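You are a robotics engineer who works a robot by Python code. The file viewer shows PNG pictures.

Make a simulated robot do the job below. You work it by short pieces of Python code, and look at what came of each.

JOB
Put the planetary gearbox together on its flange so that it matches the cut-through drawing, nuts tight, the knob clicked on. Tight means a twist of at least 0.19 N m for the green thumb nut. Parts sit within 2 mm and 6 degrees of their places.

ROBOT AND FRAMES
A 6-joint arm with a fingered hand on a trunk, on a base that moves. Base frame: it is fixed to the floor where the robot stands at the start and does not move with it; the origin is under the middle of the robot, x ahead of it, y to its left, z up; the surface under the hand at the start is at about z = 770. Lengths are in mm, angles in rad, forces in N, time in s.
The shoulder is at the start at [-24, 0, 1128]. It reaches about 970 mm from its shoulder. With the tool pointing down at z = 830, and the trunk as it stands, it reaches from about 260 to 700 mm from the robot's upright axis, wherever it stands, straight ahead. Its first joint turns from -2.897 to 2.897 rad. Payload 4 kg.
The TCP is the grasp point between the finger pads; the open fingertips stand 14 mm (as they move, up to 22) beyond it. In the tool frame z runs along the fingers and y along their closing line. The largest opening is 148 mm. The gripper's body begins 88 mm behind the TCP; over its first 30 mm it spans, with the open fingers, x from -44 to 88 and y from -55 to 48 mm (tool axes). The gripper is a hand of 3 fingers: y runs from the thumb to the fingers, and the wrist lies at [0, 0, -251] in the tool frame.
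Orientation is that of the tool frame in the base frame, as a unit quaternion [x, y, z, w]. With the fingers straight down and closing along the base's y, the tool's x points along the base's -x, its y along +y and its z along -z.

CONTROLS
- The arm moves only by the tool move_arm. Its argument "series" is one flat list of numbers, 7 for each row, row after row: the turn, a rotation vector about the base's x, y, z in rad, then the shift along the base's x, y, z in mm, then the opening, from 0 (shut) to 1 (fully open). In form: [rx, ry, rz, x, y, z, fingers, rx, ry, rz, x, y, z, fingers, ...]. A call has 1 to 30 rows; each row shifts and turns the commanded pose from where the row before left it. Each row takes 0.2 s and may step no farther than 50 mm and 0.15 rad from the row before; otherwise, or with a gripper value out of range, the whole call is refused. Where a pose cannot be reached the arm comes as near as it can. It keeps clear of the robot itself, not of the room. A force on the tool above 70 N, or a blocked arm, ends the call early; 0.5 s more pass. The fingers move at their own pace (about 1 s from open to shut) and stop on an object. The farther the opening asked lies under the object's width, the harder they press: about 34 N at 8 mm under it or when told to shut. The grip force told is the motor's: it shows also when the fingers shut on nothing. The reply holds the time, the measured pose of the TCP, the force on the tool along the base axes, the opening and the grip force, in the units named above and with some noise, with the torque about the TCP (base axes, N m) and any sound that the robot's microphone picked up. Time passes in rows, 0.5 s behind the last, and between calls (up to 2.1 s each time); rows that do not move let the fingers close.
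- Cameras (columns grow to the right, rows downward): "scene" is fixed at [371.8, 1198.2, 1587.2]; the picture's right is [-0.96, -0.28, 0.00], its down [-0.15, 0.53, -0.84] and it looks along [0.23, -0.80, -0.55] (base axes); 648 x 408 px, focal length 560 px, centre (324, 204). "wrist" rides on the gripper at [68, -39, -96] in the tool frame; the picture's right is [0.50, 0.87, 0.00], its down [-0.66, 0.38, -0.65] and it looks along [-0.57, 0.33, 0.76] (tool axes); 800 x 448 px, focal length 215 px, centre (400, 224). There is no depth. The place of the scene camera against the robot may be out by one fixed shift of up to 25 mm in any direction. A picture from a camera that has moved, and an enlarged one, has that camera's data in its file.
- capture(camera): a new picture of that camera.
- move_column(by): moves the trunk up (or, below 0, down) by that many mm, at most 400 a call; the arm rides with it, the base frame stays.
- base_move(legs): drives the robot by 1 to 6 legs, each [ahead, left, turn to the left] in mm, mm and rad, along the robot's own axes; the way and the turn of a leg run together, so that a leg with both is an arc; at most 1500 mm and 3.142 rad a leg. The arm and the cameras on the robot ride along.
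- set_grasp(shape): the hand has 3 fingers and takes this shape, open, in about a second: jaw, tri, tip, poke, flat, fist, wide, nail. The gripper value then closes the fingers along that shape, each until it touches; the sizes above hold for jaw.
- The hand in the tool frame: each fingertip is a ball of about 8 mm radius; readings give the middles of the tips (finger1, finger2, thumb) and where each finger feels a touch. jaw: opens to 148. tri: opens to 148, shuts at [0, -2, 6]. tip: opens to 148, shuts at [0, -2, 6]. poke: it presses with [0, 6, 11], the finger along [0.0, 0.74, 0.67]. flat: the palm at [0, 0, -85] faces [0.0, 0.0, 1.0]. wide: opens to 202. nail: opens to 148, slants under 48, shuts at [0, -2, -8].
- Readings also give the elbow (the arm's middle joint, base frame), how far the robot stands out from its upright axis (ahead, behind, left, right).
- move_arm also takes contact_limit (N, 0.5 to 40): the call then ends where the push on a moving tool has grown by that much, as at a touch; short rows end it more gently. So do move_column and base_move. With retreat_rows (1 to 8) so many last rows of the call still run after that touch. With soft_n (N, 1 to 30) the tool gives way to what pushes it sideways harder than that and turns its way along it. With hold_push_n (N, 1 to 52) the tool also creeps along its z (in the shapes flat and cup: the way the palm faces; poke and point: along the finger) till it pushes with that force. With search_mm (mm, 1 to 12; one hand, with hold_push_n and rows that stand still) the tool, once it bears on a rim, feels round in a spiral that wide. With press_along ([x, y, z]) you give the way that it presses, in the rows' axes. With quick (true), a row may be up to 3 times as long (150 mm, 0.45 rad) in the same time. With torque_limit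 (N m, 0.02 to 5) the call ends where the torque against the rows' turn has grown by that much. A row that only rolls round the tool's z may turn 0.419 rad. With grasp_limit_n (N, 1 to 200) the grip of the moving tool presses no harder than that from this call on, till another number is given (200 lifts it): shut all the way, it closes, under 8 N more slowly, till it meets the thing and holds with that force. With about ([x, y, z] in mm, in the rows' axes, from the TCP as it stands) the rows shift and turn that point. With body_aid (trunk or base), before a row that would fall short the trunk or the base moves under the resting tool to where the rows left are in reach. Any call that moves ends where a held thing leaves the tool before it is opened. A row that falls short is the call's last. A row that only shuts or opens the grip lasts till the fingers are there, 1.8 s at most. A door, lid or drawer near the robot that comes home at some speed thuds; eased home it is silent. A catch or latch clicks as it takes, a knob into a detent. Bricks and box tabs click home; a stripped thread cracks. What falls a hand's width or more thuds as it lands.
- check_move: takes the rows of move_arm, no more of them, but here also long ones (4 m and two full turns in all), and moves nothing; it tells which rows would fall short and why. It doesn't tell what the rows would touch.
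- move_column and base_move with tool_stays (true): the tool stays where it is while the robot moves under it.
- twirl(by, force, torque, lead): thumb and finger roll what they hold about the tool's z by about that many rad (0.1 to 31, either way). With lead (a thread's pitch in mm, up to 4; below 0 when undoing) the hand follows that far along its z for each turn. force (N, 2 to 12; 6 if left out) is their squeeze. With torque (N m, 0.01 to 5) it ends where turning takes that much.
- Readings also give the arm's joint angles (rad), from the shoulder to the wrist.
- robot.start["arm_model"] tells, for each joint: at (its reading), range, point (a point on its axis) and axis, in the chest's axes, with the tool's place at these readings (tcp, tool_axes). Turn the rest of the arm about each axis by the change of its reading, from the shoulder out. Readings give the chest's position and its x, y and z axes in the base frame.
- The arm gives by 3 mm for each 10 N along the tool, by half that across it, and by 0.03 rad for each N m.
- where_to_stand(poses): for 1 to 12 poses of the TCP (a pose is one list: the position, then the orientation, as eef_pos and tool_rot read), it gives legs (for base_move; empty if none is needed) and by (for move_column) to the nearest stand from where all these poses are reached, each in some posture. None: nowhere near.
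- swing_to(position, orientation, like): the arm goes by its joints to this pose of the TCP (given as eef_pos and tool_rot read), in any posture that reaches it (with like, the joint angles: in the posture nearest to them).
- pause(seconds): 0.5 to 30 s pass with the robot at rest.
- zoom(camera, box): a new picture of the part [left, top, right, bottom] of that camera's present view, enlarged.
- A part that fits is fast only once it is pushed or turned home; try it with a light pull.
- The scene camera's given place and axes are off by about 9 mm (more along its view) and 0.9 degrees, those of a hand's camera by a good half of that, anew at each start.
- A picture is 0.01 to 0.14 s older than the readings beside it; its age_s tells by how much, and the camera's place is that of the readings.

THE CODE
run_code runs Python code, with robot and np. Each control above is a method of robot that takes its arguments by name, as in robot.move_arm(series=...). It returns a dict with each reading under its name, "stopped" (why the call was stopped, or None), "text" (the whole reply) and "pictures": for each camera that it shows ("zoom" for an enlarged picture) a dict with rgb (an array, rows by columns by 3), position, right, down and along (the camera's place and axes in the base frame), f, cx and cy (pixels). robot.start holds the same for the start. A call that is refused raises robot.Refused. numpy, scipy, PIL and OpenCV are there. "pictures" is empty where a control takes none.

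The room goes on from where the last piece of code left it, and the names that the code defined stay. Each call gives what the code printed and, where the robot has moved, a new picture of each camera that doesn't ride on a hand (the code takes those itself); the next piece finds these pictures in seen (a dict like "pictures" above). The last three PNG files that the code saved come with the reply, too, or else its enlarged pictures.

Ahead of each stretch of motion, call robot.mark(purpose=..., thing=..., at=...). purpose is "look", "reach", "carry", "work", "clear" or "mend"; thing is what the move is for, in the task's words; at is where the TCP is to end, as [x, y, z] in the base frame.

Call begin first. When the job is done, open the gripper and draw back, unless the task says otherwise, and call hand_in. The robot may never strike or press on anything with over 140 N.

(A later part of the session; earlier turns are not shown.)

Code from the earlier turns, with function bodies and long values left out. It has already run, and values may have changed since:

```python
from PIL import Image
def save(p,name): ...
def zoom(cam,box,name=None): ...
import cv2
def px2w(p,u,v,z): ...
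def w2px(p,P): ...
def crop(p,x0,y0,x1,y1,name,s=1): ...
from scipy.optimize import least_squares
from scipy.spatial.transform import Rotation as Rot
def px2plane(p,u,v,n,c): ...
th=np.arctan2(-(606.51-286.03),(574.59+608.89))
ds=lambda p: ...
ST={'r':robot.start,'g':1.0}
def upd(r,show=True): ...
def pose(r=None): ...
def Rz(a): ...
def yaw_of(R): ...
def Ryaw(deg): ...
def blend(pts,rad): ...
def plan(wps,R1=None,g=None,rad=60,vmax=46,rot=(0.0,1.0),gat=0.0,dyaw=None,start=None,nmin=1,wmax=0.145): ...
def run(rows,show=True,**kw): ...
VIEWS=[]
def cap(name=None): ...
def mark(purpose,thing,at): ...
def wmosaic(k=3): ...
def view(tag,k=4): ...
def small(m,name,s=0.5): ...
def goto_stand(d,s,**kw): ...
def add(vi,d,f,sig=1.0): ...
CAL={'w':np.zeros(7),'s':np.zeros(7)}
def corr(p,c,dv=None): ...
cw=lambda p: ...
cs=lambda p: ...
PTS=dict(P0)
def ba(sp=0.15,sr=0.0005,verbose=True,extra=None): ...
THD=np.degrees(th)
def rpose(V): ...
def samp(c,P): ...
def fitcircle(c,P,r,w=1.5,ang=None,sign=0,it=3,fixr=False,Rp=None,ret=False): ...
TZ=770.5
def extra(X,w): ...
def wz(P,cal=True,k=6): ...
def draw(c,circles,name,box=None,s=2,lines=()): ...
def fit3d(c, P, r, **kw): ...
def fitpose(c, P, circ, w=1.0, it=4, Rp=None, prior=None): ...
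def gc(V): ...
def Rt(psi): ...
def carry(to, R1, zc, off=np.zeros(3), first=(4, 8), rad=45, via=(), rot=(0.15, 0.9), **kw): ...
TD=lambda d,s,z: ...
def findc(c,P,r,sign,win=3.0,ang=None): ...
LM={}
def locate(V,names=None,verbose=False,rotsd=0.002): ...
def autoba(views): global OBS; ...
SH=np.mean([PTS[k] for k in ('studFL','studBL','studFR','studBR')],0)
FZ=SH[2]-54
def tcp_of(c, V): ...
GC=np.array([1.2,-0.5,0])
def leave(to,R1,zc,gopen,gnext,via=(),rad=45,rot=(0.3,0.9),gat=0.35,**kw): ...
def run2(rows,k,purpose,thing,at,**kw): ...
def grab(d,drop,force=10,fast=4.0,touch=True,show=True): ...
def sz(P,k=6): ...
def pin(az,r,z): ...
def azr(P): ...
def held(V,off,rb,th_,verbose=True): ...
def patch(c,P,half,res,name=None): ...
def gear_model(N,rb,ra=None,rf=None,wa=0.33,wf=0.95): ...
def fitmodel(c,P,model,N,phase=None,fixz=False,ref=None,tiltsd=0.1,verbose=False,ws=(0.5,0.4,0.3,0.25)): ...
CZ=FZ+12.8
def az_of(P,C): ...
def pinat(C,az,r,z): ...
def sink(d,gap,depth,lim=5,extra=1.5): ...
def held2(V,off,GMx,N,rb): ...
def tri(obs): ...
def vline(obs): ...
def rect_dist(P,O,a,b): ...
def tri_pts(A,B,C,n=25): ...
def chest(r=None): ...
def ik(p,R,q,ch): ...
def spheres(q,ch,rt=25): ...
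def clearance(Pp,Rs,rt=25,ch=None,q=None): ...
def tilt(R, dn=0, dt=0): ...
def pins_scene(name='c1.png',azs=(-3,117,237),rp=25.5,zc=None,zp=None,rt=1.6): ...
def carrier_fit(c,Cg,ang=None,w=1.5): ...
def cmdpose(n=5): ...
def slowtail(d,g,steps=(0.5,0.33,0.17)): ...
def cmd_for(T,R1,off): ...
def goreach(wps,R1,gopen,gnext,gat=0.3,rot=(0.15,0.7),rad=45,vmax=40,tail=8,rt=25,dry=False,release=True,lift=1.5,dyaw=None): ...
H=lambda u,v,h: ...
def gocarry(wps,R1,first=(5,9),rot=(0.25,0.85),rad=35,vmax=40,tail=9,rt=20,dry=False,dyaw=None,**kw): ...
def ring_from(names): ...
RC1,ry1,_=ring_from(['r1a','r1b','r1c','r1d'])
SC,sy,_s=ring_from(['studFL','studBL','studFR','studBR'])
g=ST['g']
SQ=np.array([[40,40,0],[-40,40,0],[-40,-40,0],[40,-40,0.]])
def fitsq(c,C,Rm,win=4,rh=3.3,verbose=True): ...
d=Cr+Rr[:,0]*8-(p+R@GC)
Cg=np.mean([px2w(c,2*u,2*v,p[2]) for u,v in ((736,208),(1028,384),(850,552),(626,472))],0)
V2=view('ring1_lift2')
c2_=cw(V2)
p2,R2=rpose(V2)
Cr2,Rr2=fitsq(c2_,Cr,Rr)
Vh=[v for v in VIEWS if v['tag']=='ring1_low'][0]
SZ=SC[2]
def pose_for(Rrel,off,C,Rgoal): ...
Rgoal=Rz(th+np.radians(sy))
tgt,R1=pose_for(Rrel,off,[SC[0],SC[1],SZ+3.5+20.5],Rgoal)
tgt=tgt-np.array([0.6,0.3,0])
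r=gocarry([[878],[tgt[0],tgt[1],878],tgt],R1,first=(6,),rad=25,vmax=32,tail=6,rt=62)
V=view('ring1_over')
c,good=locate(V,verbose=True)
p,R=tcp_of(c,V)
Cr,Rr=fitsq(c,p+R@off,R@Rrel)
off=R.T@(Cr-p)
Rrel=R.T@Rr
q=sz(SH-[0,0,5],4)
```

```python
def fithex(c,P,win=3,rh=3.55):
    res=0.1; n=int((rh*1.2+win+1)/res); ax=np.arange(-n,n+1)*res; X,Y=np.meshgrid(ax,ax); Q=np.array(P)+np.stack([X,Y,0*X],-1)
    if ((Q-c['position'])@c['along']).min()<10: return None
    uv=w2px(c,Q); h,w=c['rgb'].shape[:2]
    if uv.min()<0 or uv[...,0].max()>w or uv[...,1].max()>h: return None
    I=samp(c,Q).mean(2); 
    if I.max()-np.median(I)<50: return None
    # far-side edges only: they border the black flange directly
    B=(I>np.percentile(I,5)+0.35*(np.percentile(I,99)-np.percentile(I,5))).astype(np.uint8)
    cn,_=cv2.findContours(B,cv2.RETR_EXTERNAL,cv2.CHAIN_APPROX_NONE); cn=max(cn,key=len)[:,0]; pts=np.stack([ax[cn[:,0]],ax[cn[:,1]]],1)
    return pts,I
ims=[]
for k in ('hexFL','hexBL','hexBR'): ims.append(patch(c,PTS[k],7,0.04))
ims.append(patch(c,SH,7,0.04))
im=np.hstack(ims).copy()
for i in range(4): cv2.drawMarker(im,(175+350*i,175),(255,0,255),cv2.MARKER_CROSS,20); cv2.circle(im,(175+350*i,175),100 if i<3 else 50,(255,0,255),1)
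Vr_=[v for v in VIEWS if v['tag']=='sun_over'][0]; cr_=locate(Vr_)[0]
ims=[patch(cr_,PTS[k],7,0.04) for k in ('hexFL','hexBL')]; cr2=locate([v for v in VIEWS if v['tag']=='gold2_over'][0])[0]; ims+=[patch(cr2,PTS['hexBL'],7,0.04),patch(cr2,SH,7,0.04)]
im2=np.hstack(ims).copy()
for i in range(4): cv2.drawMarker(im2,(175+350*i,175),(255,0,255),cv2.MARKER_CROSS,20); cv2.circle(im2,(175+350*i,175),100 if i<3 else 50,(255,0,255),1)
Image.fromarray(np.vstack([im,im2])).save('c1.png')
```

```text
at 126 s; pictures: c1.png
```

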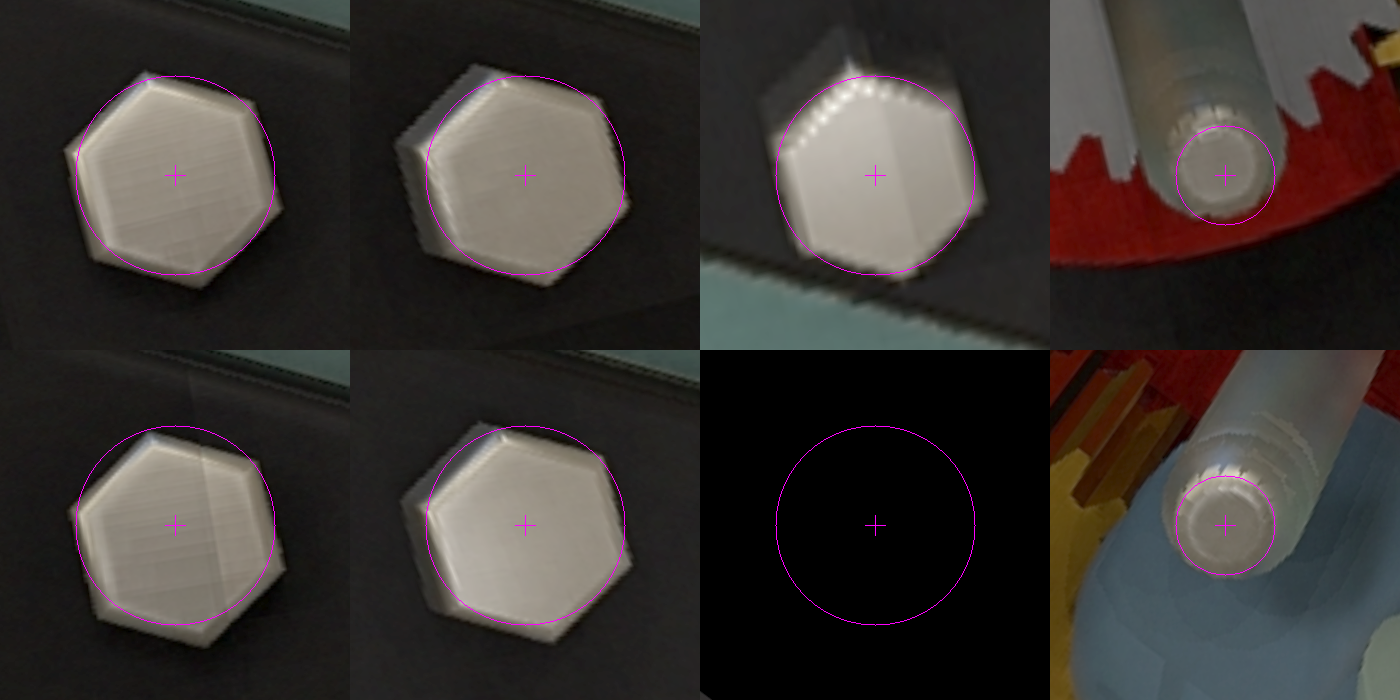

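```python
TPL={}
def mktpl(k,c,P,half):
    res=0.1; n=int(half/res); ax=np.arange(-n,n+1)*res; X,Y=np.meshgrid(ax,ax)
    TPL[k]=(np.array(P),half,np.log(samp(c,np.array(P)+np.stack([X,Y,0*X],-1)).mean(2)+15).astype(np.float32)); PTS[k]=np.array(P)
def findt(c,k,win):
    P,half,T_=TPL[k]; res=0.1; n=T_.shape[0]//2+int(win/res); ax=np.arange(-n,n+1)*res; X,Y=np.meshgrid(ax,ax); Q=P+np.stack([X,Y,0*X],-1)
    if ((Q-c['position'])@c['along']).min()<10: return None
    uv=w2px(c,Q); h,w=c['rgb'].shape[:2]
    if uv.min()<0 or uv[...,0].max()>w or uv[...,1].max()>h: return None
    I=np.log(samp(c,Q).mean(2)+15).astype(np.float32); m=cv2.matchTemplate(I,T_,cv2.TM_CCOEFF_NORMED); j=np.unravel_index(m.argmax(),m.shape)
    if min(j)==0 or max(j)==m.shape[0]-1 or m.max()<0.93: return None
    sub=lambda a,b,c_:0.5*(a-c_)/(a-2*b+c_)
    dy=j[0]+sub(*m[j[0]-1:j[0]+2,j[1]]); dx=j[1]+sub(*m[j[0],j[1]-1:j[1]+2]); k0=m.shape[0]//2
    return P+np.array([(dx-k0)*res,(dy-k0)*res,0])
def locate(V,names=None,verbose=False,rotsd=0.0012):
    c0=cw(V); c=c0; names=names or list(LM); x=np.zeros(6)
    for win in (3.5,1.0):
        ob=[]
        for k in names:
            if np.linalg.norm(PTS[k]-c['position'])>520: continue
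            f=findc(c,PTS[k],*LM[k],win=win)
            if f and f[2]>=0.8 and abs(f[1]-LM[k][0])<0.06+0.012*LM[k][0] and f[3]>0.012: ob.append((k,w2px(c,f[0]),0.5))
        for k in TPL:
            f=findt(c,k,win)
            if f is not None: ob.append((k,w2px(c,f),0.9))
        if len(ob)<2: return c0,[]
        X=np.array([PTS[o[0]] for o in ob]); U=np.array([o[1] for o in ob]); sg=np.array([o[2] for o in ob])[:,None]
        fn=lambda x:np.r_[((w2px(corr(V,CAL['w'],x),X)-U)/sg).ravel(),x[:3]/rotsd,x[3:]/1.2]
        s=least_squares(fn,x,loss='cauchy',f_scale=2.5,x_scale=[.001]*3+[1]*3); x=s.x; c=corr(V,CAL['w'],x)
    e=(w2px(c,X)-U); ok=[i for i in range(len(ob)) if np.abs(e[i]).max()<3]; good=[ob[i][:2] for i in ok]
    c['dv']=x
    if verbose: print(V['tag'],len(good),'of',len(ob),'dv',x*[1e3,1e3,1e3,1,1,1],'rms %.2f'%np.sqrt(np.mean(e[ok]**2)),[k for k,_ in good])
    return c,good
for k in ('hexFL','hexBL'): mktpl(k,cr_,PTS[k],6)
LM['nutC']=(3.0,1)
print(findc(cr_,PTS['nutC'],3.0,1),findc(cr_,PTS['bush'],6.1,1),findc(cr_,PTS['panelL'],2.78,1)); LM.pop('nutC')
def align(V,off,Rrel,h,verbose=True):
    c,good=locate(V,verbose=verbose); p,R=tcp_of(c,V); Cr,Rr=fitsq(c,p+R@off,R@Rrel); off=R.T@(Cr-p); Rrel=R.T@Rr
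    bot=Cr-h*Rr[:,2]; rv=Rot.from_matrix(Rgoal@Rr.T).as_rotvec(); print('off',off,'to studs',SC-bot,'turn',np.degrees(rv)); return c,off,Rrel,bot,rv,bot-p
c,off,Rrel,bot,rv,ab=align(V,off,Rrel,20.5); d=SC-bot
r=run([list(rv*0.6)+[d[0]*0.6,d[1]*0.6,-0.8,0],list(rv*0.4)+[d[0]*0.3,d[1]*0.3,-1.0,0],[0,0,0,0,0,-0.8,0]],about=[float(x) for x in ab],contact_limit=3)
V=view('ring1_tips'); small(V,'c2.png',0.4); c,off,Rrel,bot,rv,ab=align(V,off,Rrel,20.5)
```

```text
(array([896.87, 308.69, 783.37]), 3.34, 0.86, 0.039) (array([836.81, 307.49, 788.65]), 6.23, 0.98, 0.039) (array([832.05, 244.8 , 787.53]), 2.77, 0.95, 0.04)
ring1_over 6 of 6 dv [ 0.01  0.01  0.83  1.17 -1.1  -1.17] rms 0.13 ['pcb1', 'pcb3', 'pcb5', 'pcb7', 'hexFL', 'hexBL']
square [627.8  266.21 861.7 ] yaw -0.31 tilt [-0.47  0.65] n 4 rms 0.03
off [ 1.6   4.95 -1.11] to studs [-2.09  1.39 -3.07] turn [0.65 0.47 0.03]
t 126.8 pos [622.4 266.6 857.4] yaw -105.4 tilt(-0.35,0.46) F [0.2, 0.4, -3.3] T [0.0, 0.02, -0.02] gap 104.9 gf 25.1 stopped: None
    {'touch': [[51.0, 29.8, 6.6], [-49.0, 28.9, 6.1], [0.3, -44.9, 6.0]], "joints allow a turn about the tool's z of": [1.92, -4.014]}
ring1_tips 6 of 6 dv [-0.11  0.04 -0.08  0.55  0.97 -0.66] rms 0.15 ['pcb1', 'pcb3', 'pcb5', 'pcb7', 'hexFL', 'hexBL']
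square [627.01 267.17 859.  ] yaw -0.24 tilt [-0.13 -0.24] n 4 rms 0.03
off [ 1.6   4.96 -1.1 ] to studs [-1.18  0.12 -0.37] turn [-0.24  0.13 -0.04]
at 127 s; pictures: scene, c2.png
```

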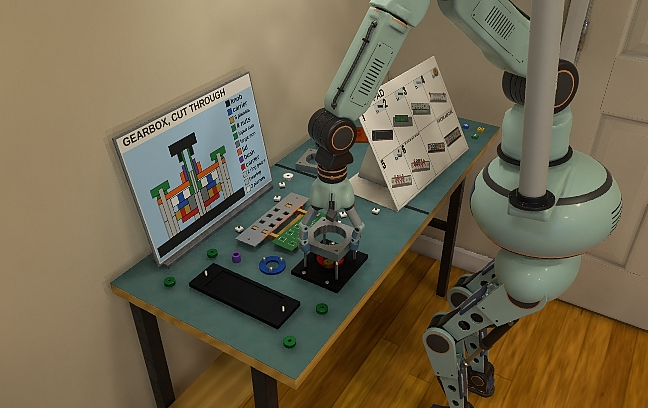

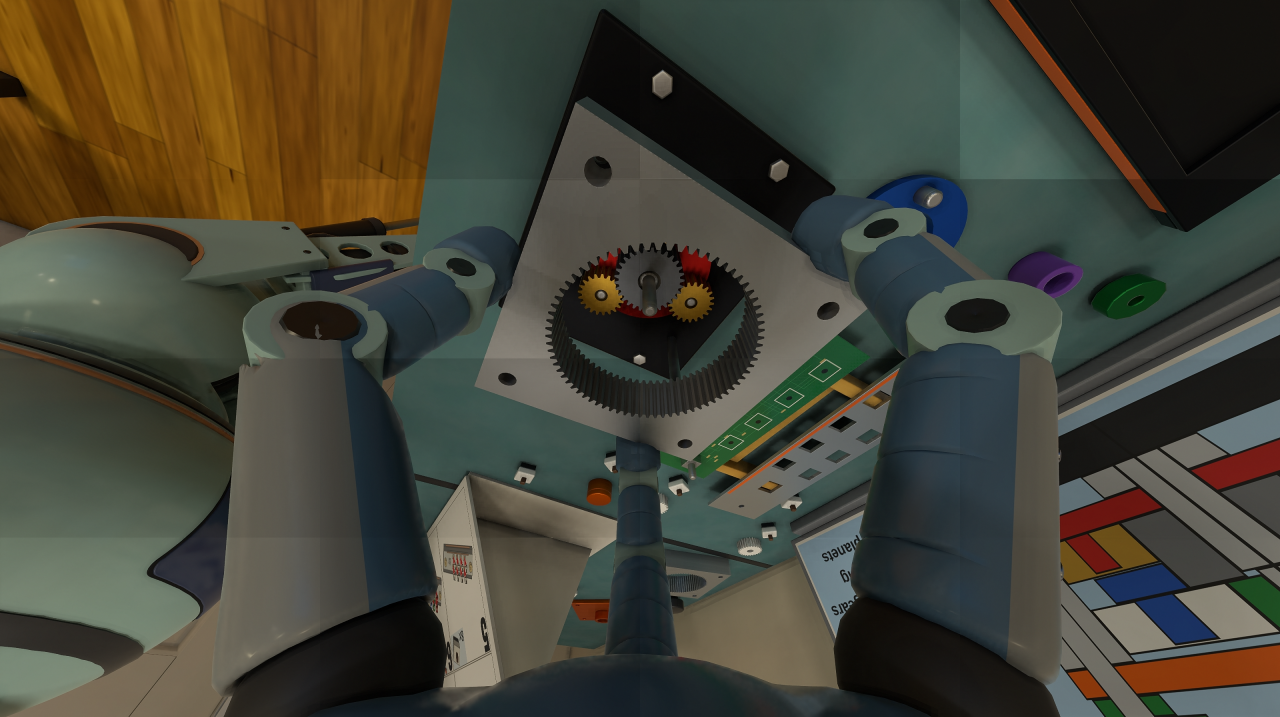

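```python
r=run([[0,0,0,-1.0,0.1,-0.1,0],[0,0,0,0,0,-1,0],[0,0,0,0,0,-2,0],[0,0,0,0,0,-3,0]]+[[0,0,0,0,0,-5,0]]*5+[[0,0,0,0,0,-3,0]]*2+[[0,0,0,0,0,-4.5,0]]*4+[[0,0,0,0,0,-2,0]]*2,contact_limit=6); print(r.get('touch'))
V=view('ring1_down'); small(V,'c2.png',0.4); c,off,Rrel,bot,rv,ab=align(V,off,Rrel,20.5); print(bot,FZ)
q=sz(SH-[0,0,30],4); save(q,'c1.png')
```

```text
t 128.9 pos [620.7 266.6 842.7] yaw -105.4 tilt(-0.37,0.30) F [-0.1, -0.2, -1.6] T [-0.09, 0.02, 0.02] gap 105.2 gf 24.8 stopped: stopped in row 8: the force on the tool changed by as much as was asked; the commanded pose now lies on the row's line, as far along as the tool got
    {'touch': [[51.2, 29.7, 7.5], [-48.8, 29.0, 5.8], [-0.6, -44.5, 6.9]], "joints allow a turn about the tool's z of": [1.92, -4.014], 'stopped in row 8': "the force on the tool changed by as much as was asked; the commanded pose now lies on the row's line, as far along as the tool got"}
[[51.2, 29.7, 7.5], [-48.8, 29.0, 5.8], [-0.6, -44.5, 6.9]]
ring1_down 7 of 7 dv [ 0.28 -0.2   1.27  1.1   0.53  0.48] rms 0.17 ['pcb1', 'pcb2', 'pcb3', 'pcb5', 'pcb7', 'hexFL', 'hexBL']
square [626.54 267.52 844.29] yaw -0.31 tilt [-0.13  0.14] n 4 rms 0.04
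off [ 1.49  5.16 -1.2 ] to studs [-0.71 -0.1  14.34] turn [0.14 0.13 0.03]
[626.58 267.47 823.79] 782.4868737771423
at 129 s; pictures: scene, c2.png, c1.png
```

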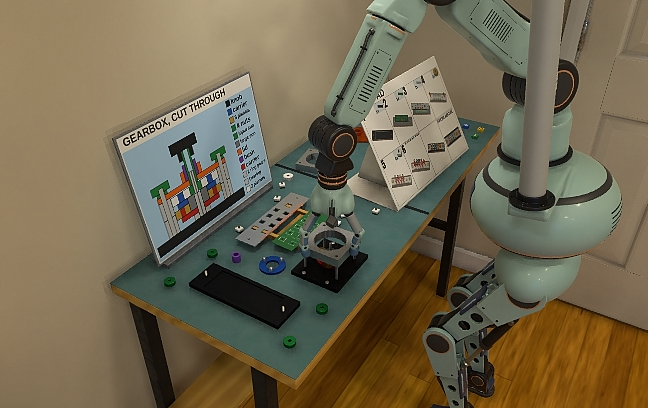

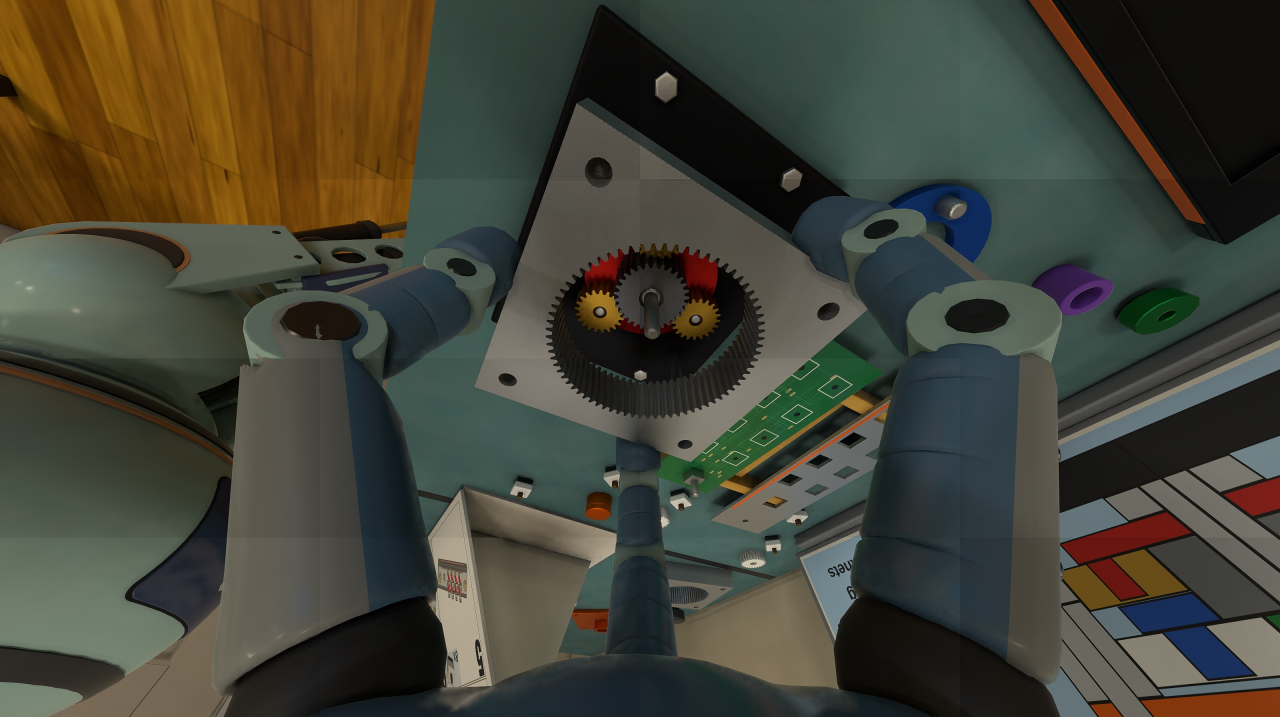

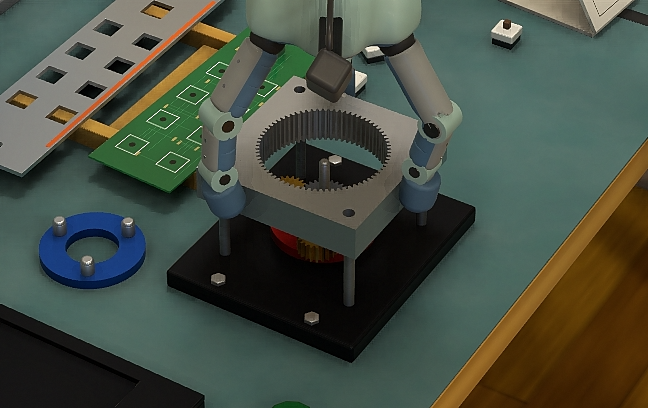

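```python
r=run([[0,0,0,-0.7,-0.1,0.2,0],[0,0,0,0,0,-1,0],[0,0,0,0,0,-2,0],[0,0,0,0,0,-3,0]]+[[0,0,0,0,0,-5,0]]*2+[[0,0,0,0,0,-3,0]]*2+[[0,0,0,0,0,-4.5,0]]*4+[[0,0,0,0,0,-2,0]]*2,contact_limit=6); print(r.get('touch'))
V=view('ring1_down2'); small(V,'c2.png',0.4); c,off,Rrel,bot,rv,ab=align(V,off,Rrel,20.5); print(bot,FZ)
q=sz(SH-[0,0,30],4); save(q,'c1.png')
```

```text
t 132.5 pos [619.  267.2 801.5] yaw -105.4 tilt(-0.53,0.32) F [-0.1, 0.9, -1.7] T [-0.01, 0.07, 0.01] gap 105.2 gf 25.2 stopped: stopped in row 14: the force on the tool changed by as much as was asked; the commanded pose now lies on the row's line, as far along as the tool got
    {'touch': [[50.9, 29.9, 7.2], [-49.9, 28.7, 6.1], [0.0, -44.1, 7.0]], "joints allow a turn about the tool's z of": [1.745, -4.014], 'stopped in row 14': "the force on the tool changed by as much as was asked; the commanded pose now lies on the row's line, as far along as the tool got"}
[[50.9, 29.9, 7.2], [-49.9, 28.7, 6.1], [0.0, -44.1, 7.0]]
ring1_down2 11 of 12 dv [-1.06  0.55  0.84  0.59 -0.55 -0.13] rms 0.52 ['pcb1', 'pcb2', 'pcb3', 'pcb4', 'pcb5', 'pcb7', 'studFL', 'studBL', 'studFR', 'studBR', 'hexFL']
square [626.13 266.87 802.61] yaw -0.21 tilt [-0.07 -0.03] n 4 rms 0.06
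off [ 1.66  5.44 -1.2 ] to studs [-0.28  0.49 56.02] turn [-0.03  0.07 -0.07]
[626.15 266.88 782.11] 782.4868737771423
at 132 s; pictures: scene, c2.png, c1.png
```

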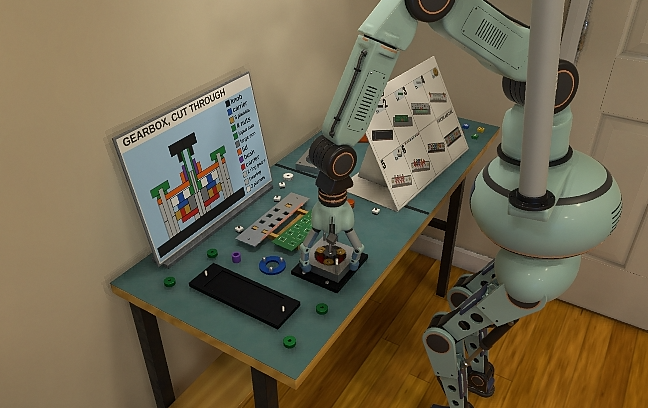

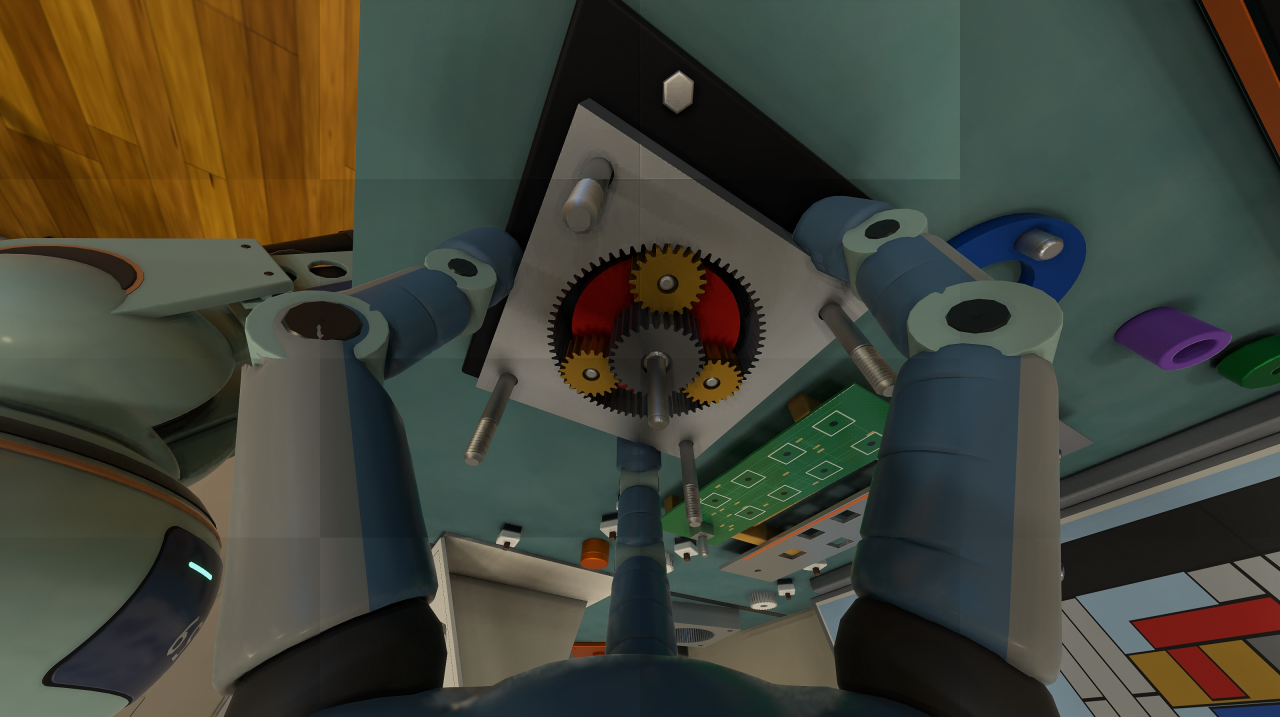

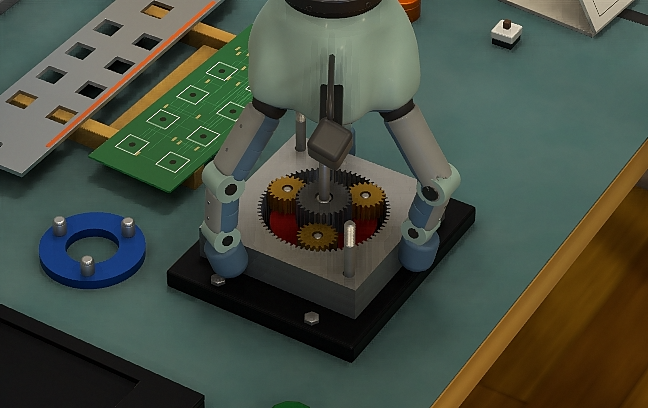

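```python
BC=np.mean([PTS[k] for k in ('bp1','bp2','bp3')],0); print(BC,ds(BC),[round(az_of(PTS[k],BC),1) for k in ('bp1','bp2','bp3')])
Bf=fitcircle(cr_,[BC[0],BC[1],TZ+6],30,w=1.5,ang=np.arange(-90,60,3)); print(Bf,ds(Bf[0]),fitcircle(cr_,Bf[0],15.2,w=1))
pz=[px2w(cr_,2*u,2*v,TZ+15.2) for u,v in ((1164,210),(1179,301),(1074,310))]; print([round(az_of(x,Bf[0]),1) for x in pz],[np.hypot(*(x-Bf[0])[:2]).round(2) for x in pz])
ba_=np.mean([(az_of(x,Bf[0])+60)%120-60 for x in pz]); print(ba_)
tgt=np.array([Bf[0][0]-0.8,Bf[0][1]-0.6,807])
mark('reach','blue carrier',[tgt[0],tgt[1],790])
r=goreach([[885],[tgt[0],tgt[1],880],tgt],Rt(-150+ba_),124,58,gat=0.35,rot=(0.25,0.8),rt=40,rad=35)
V=view('blue_pre'); small(V,'c2.png'); c=cw(V); print(r['fingertips'])
Cb=fitpose(c,Bf[0],[(30,0,None),(15.25,0,None)],w=2.5,it=6); print(Cb,Cb[0]-gc(V))
```

```text
[750.68 304.35 785.71] (209.8, 490.0) [119.9, -0.1, 240.3]
(array([750.88, 303.98, 776.5 ]), 29.91, 0.92) (210.1, 489.7) (array([750.86, 303.99, 776.5 ]), 15.18, 0.98)
[123.9, 1.1, 235.6] [np.float64(23.66), np.float64(21.24), np.float64(23.52)]
0.1856925872161194
{'card': (214.0, 'finger', 1), 'gusset': (274.3, 'upper', 17), 'wall': (206.9, 'finger', 13), 'board': (149.9, 'finger', 17)} ikerr 0.0 q min [-0.96  0.63  0.    1.28 -0.21  0.47  1.1 ] max [-0.87  0.99  0.    1.85 -0.13  0.86  2.  ]
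t 137.6 pos [748.6 302.6 806.7] yaw -164.9 tilt(0.23,0.03) F [0.7, 0.7, -0.8] T [0.02, 0.02, -0.03] gap 57.8 gf 0.1 stopped: None
    {"joints allow a turn about the tool's z of": [0.873, -4.887]}
[[31.8, 16.8, 5.8], [-32.3, 18.7, 6.3], [0.1, -36.9, 6.5]]
(array([750.62, 303.58, 775.99]), array([0.01, 0.09]), 0.98) [ -0.08  -0.01 -32.23]
at 138 s; pictures: scene, c2.png
```

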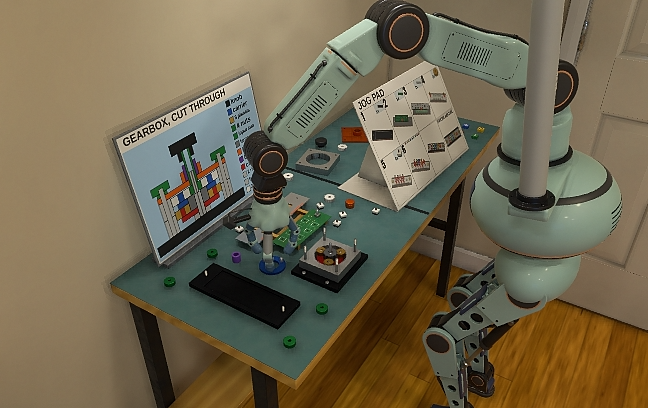

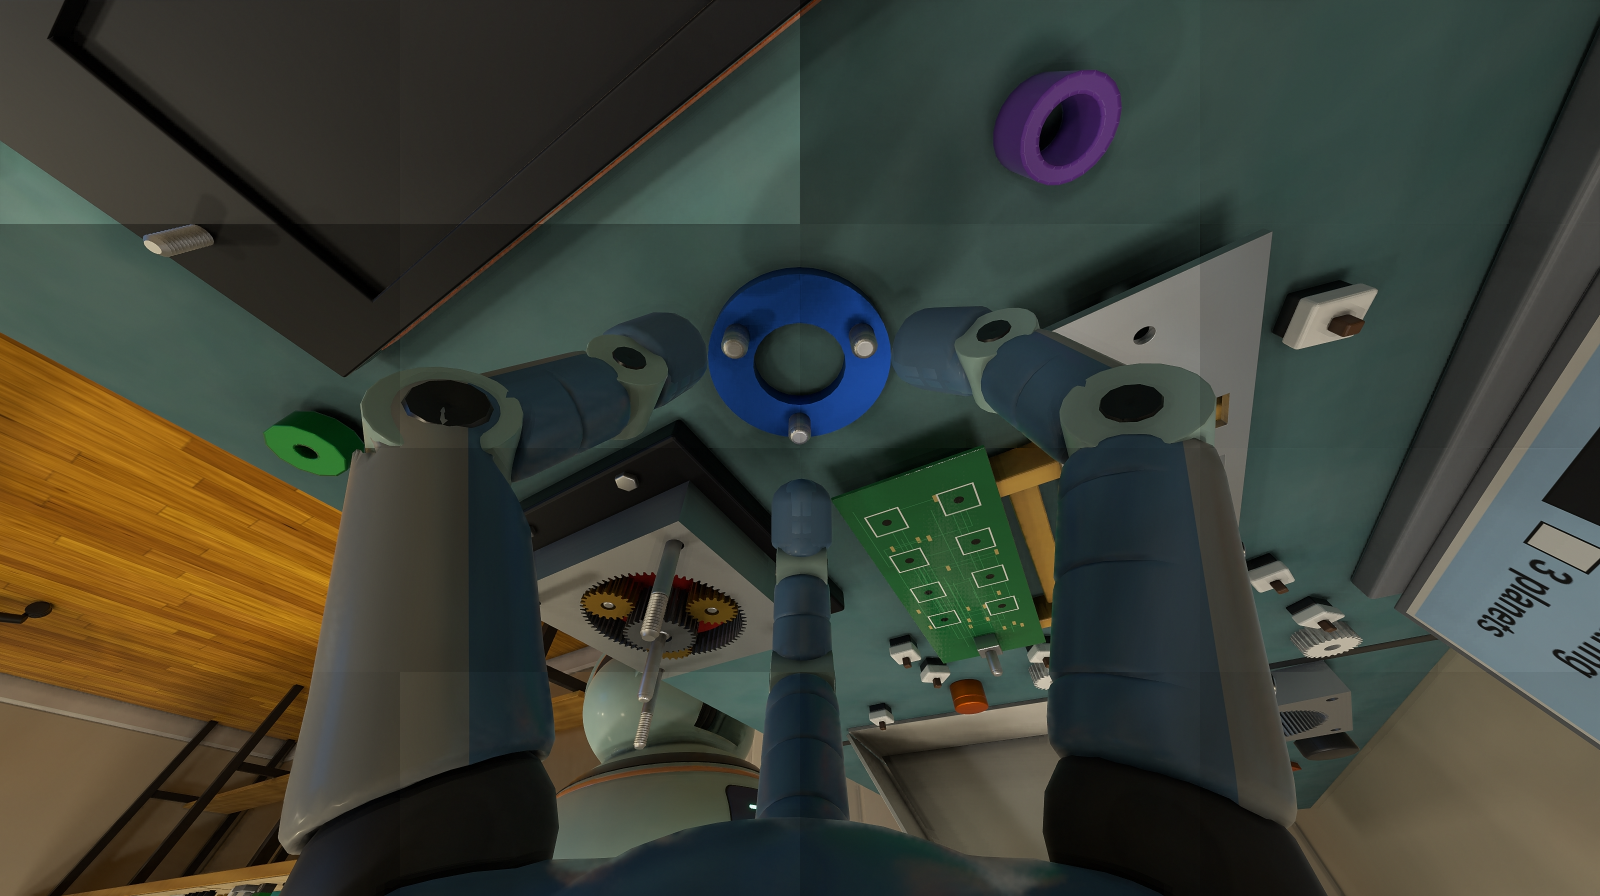

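```python
pz=[px2w(c,2*u,2*v,Cb[0][2]+9.2) for u,v in ((733.5,348),(864.5,347),(799,436))]; print([round(az_of(x,Cb[0]),1) for x in pz],[np.hypot(*(x-Cb[0])[:2]).round(2) for x in pz],np.degrees(yaw_of(rpose(V)[1]))-THD)
g=ST['g']
r=run([[0,0,0,0,0,-4.4,g]]*4+[[0,0,0,0,0,-2.0,g]],contact_limit=2.0)
V=view('blue_low'); c=cw(V); p,R=rpose(V); Cb=fitpose(c,Cb[0],[(30,0,None),(15.2,0,None)],w=2,it=6); print(Cb,Cb[0]-gc(V)); crop(V,1100,450,2100,1150,'c2.png',1.1)
```

```text
[119.2, 1.3, 239.2] [np.float64(22.82), np.float64(22.67), np.float64(22.0)] -149.84066826247098
t 138.9 pos [749.3 304.  787.5] yaw -164.9 tilt(0.23,0.03) F [-0.5, -0.4, -0.3] T [-0.03, -0.03, -0.03] gap 57.8 gf 0.0 stopped: None
    {"joints allow a turn about the tool's z of": [0.873, -4.887]}
(array([750.  , 303.53, 776.28]), array([0.02, 0.17]), 0.97) [ -0.33  -0.4  -11.82]
at 139 s; pictures: scene, c2.png
```

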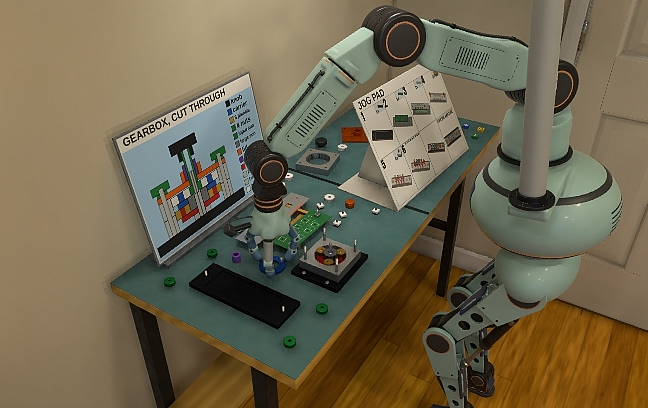

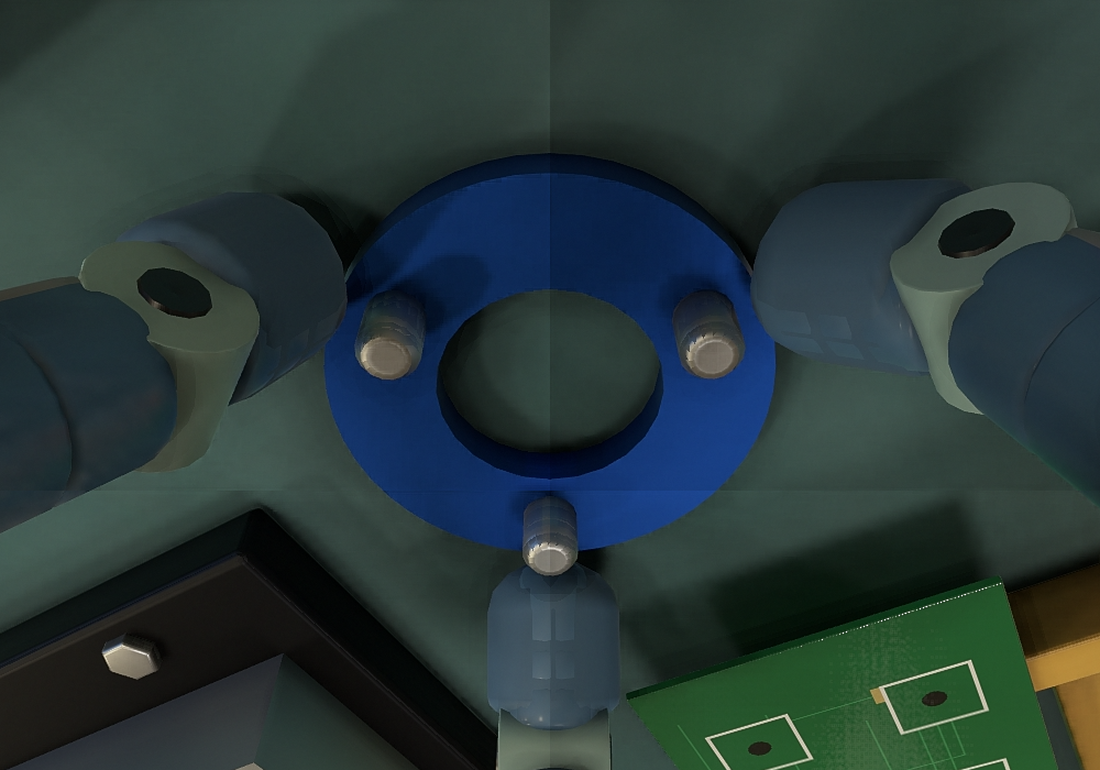

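```python
r=run([[0,0,0,0,0,0,0]],grasp_limit_n=10); print(r.get('touch'),r['fingertips'])
V=view('blue_grip'); c=cw(V); p,R=rpose(V); Cb=fitpose(c,Cb[0],[(30,0,None),(15.2,0,None)],w=2,it=6); off=R.T@(Cb[0]-p); print(Cb,off); crop(V,1100,450,2100,1150,'c2.png',1.1)
q=zoom('scene',[220,225,328,293],'c1.png')
```

```text
t 140.0 pos [748.9 303.1 788.3] yaw -164.9 tilt(0.23,0.03) F [1.5, 0.7, 2.6] T [-0.06, 0.0, 0.04] gap 50.1 gf 9.0 stopped: None
    {'mean force': [0.01, -0.27, 1.37], 'touch': [[24.0, 13.9, 8.4], [-24.1, 15.1, 8.9], [0.6, -27.1, 6.3]], "joints allow a turn about the tool's z of": [0.873, -4.887]}
[[24.0, 13.9, 8.4], [-24.1, 15.1, 8.9], [0.6, -27.1, 6.3]] [[27.9, 16.0, 5.5], [-26.2, 16.4, 5.6], [0.2, -32.8, 6.0]]
(array([750.9 , 304.43, 776.38]), array([0.03, 0.18]), 0.97) [ 0.73 -0.3  12.43]
at 140 s; pictures: scene, c2.png, c1.png
```

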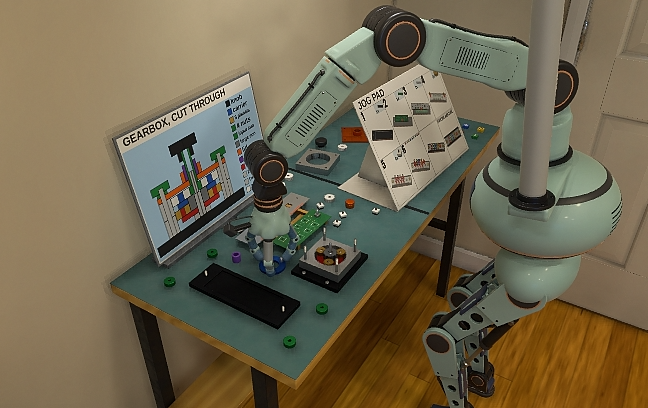

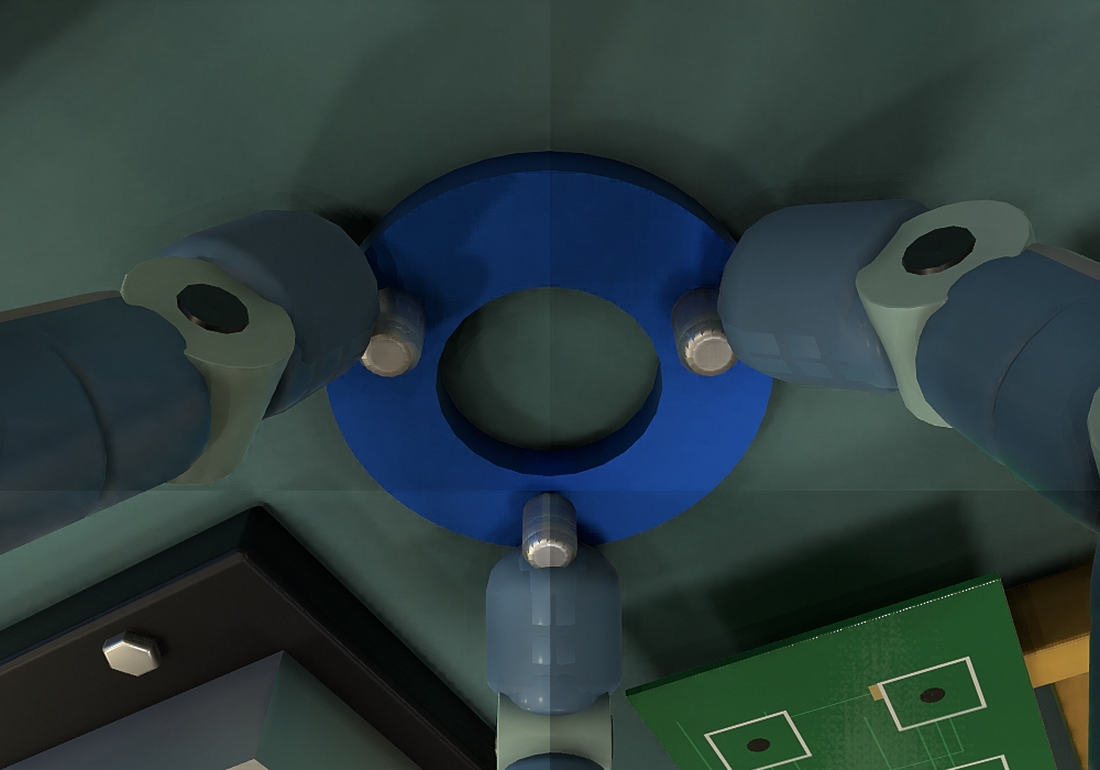

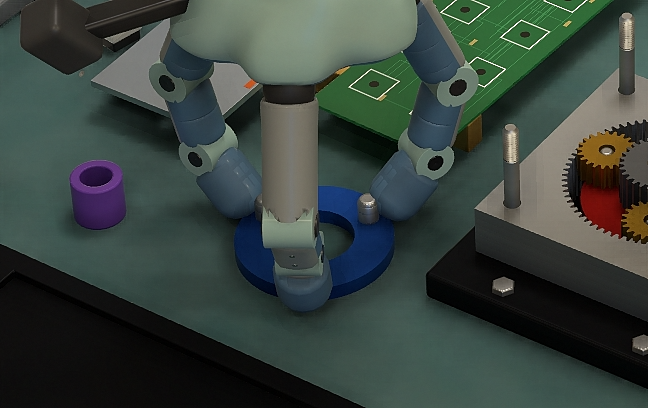

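```python
mark('carry','blue carrier',[SH[0],SH[1],824])
r=run([[0,0,0,0,0,3,0],[0,0,0,0,0,5,0]]); print(r.get('touch'),r['fingertips'])
V=view('blue_lift'); c=cw(V); p,R=rpose(V); Cb=fitpose(c,p+R@off,[(30,0,None),(15.2,0,None)],w=2,it=6); off=R.T@(Cb[0]-p); print(Cb,off); crop(V,1100,450,2100,1150,'c2.png',0.9)
```

```text
t 140.8 pos [749.6 303.2 794.2] yaw -164.9 tilt(0.23,0.03) F [0.6, 0.2, -0.4] T [0.02, 0.01, -0.01] gap 49.5 gf 10.2 stopped: None
    {'touch': [[22.6, 14.4, 6.7], [-23.8, 12.3, 7.3], [0.4, -27.3, 5.5]], "joints allow a turn about the tool's z of": [0.873, -4.887]}
[[22.6, 14.4, 6.7], [-23.8, 12.3, 7.3], [0.4, -27.3, 5.5]] [[26.4, 16.1, 5.4], [-26.2, 16.4, 5.6], [-0.8, -31.9, 4.7]]
(array([750.47, 302.6 , 782.64]), array([ 0.24, -0.48]), 0.95) [ 0.71 -0.22 12.52]
at 141 s; pictures: scene, c2.png
```

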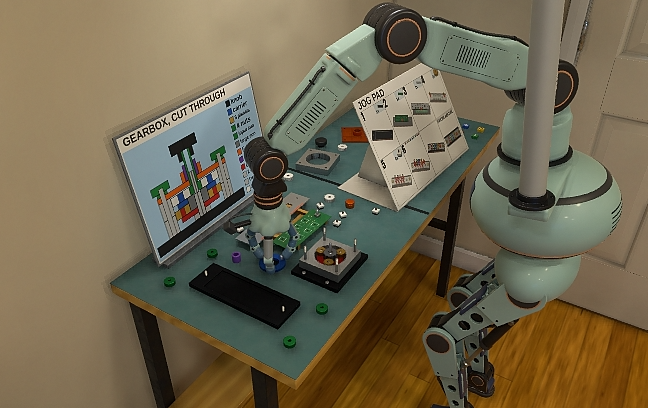

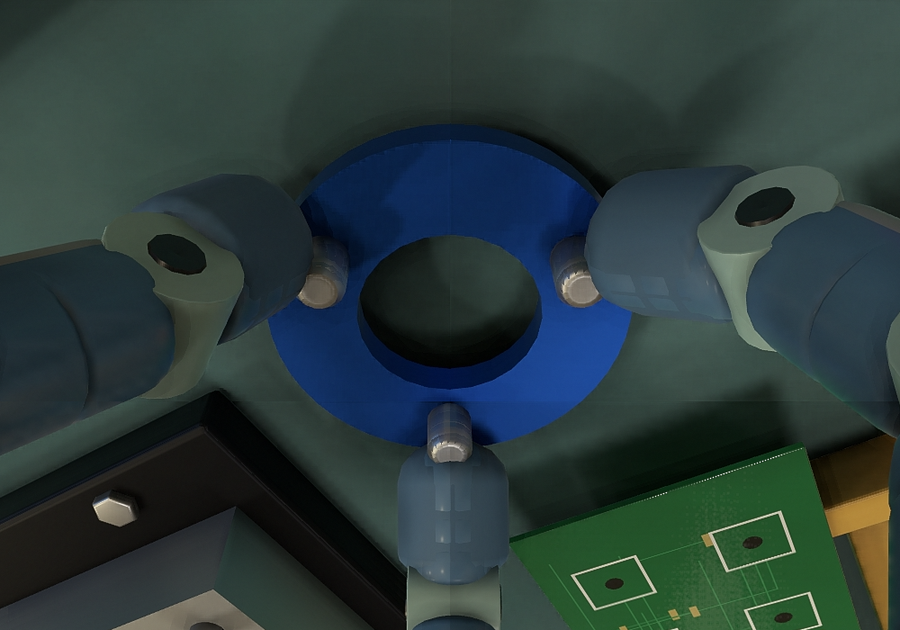

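```python
R1=Rt(-151.5); SUNZ=CZ-0.2+16
tgt=cmd_for(SH,R1,off)-[0.3,0,0]; tgt[2]=SUNZ+3+6+off[2]
r=gocarry([[876],[tgt[0],tgt[1],876],tgt],R1,first=(6,),rad=25,vmax=32,tail=8,rt=33); print(r.get('touch'))
V=view('blue_over'); c,good=locate(V,verbose=True); p,R=tcp_of(c,V); Cb=fitpose(c,p+R@off,[(30,0,None),(15.2,0,None)],w=2,it=6); off=R.T@(Cb[0]-p); print(Cb,off,SH-Cb[0],'cmd',tgt)
crop(V,1100,450,2100,1150,'c2.png',1.1)
```

```text
{'card': (220.9, 'finger', 11), 'gusset': (273.3, 'upper', 0), 'wall': (210.3, 'finger', 2), 'board': (152.2, 'finger', 0)} ikerr 0.0 q min [-0.96  0.66  0.    1.28 -0.21  0.53  2.  ] max [-0.87  1.    0.    1.84 -0.13  0.86  2.2 ]
t 143.9 pos [624.5 267.6 832.4] yaw -166.4 tilt(-0.10,-0.13) F [-0.4, 0.7, -0.3] T [-0.02, 0.02, 0.0] gap 49.1 gf 10.0 stopped: None
    {'touch': [[23.2, 14.2, 6.6], [-23.1, 12.1, 5.8], [0.9, -26.6, 6.4]], "joints allow a turn about the tool's z of": [0.698, -5.236]}
[[23.2, 14.2, 6.6], [-23.1, 12.1, 5.8], [0.9, -26.6, 6.4]]
blue_over 11 of 12 dv [-0.04  0.83 -1.43  0.98  0.51  0.74] rms 0.44 ['pcb1', 'pcb2', 'pcb3', 'pcb4', 'pcb5', 'pcb7', 'panelR', 'studBL', 'studBR', 'hexFL', 'hexBL']
(array([625.19, 267.31, 819.84]), array([ 0.25, -1.09]), 0.97) [ 0.64 -0.4  12.87] [ 0.69  0.06 16.65] cmd [625.45 265.69 832.6 ]
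at 144 s; pictures: scene, c2.png
```

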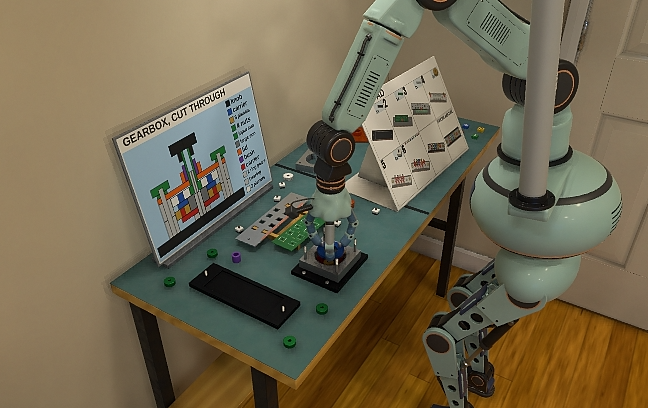

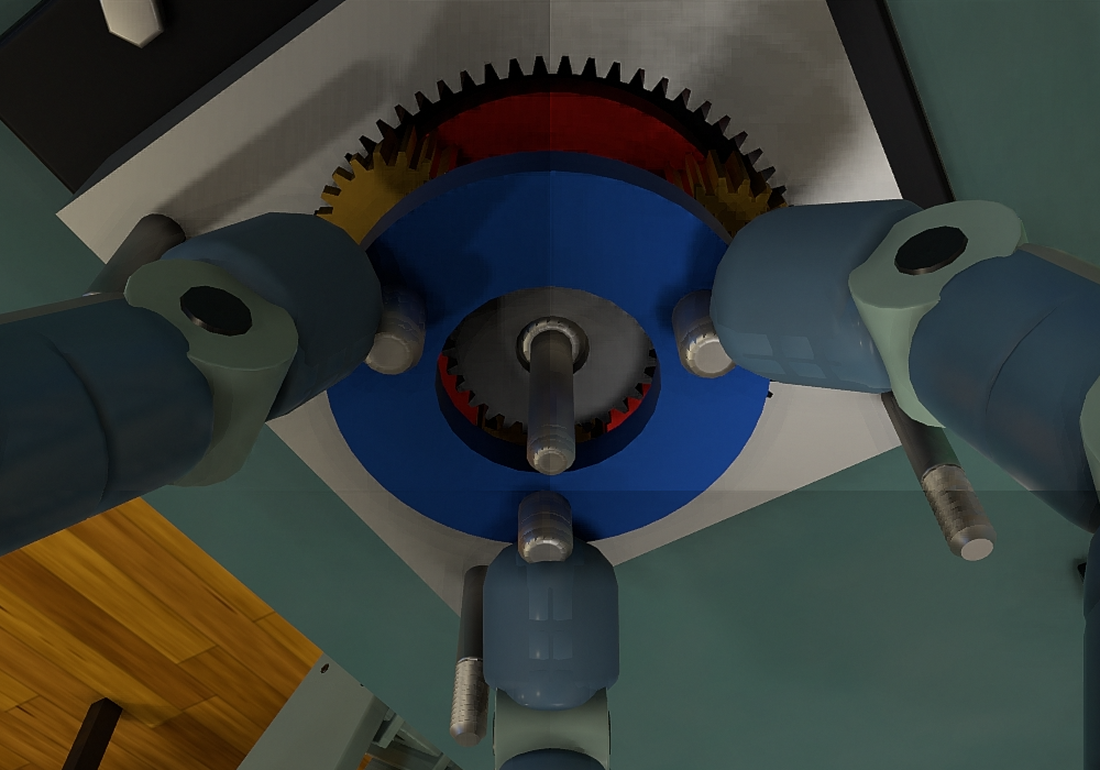

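```python
r=run([[0,0,0,0.7,0.0,-1.2,0],[0,0,0,0,0,-1.3,0],[0,0,0,0,0,-1.5,0]]+[[0,0,0,0,0,-2,0]]*3,contact_limit=3); print(r.get('touch'))
V=view('blue_down'); c,good=locate(V,verbose=True); p,R=tcp_of(c,V); Cb=fitpose(c,p+R@off,[(30,0,None)],w=2,it=6); print(Cb,R.T@(Cb[0]-p),SH-Cb[0])
crop(V,1100,450,2100,1150,'c2.png',1.1)
```

```text
t 145.4 pos [624.5 266.1 828.7] yaw -166.4 tilt(-0.10,-0.13) F [-0.2, 1.3, 0.0] T [-0.02, 0.0, -0.01] gap 49.1 gf 9.8 stopped: stopped in row 5: the force on the tool changed by as much as was asked; the commanded pose now lies on the row's line, as far along as the tool got
    {'touch': [[23.0, 13.8, 6.8], [-23.4, 11.9, 5.8], [1.2, -27.6, 5.4]], "joints allow a turn about the tool's z of": [0.698, -5.236], 'stopped in row 5': "the force on the tool changed by as much as was asked; the commanded pose now lies on the row's line, as far along as the tool got"}
[[23.0, 13.8, 6.8], [-23.4, 11.9, 5.8], [1.2, -27.6, 5.4]]
blue_down 11 of 12 dv [-0.81 -0.61 -1.38  0.48 -0.56  0.22] rms 0.41 ['pcb1', 'pcb2', 'pcb3', 'pcb4', 'pcb5', 'pcb7', 'panelR', 'studBL', 'studBR', 'hexFL', 'hexBL']
(array([626.09, 266.47, 816.05]), array([ 0.28, -1.37]), 0.92) [ 0.67 -0.3  12.86] [-0.21  0.9  20.43]
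at 145 s; pictures: scene, c2.png
```

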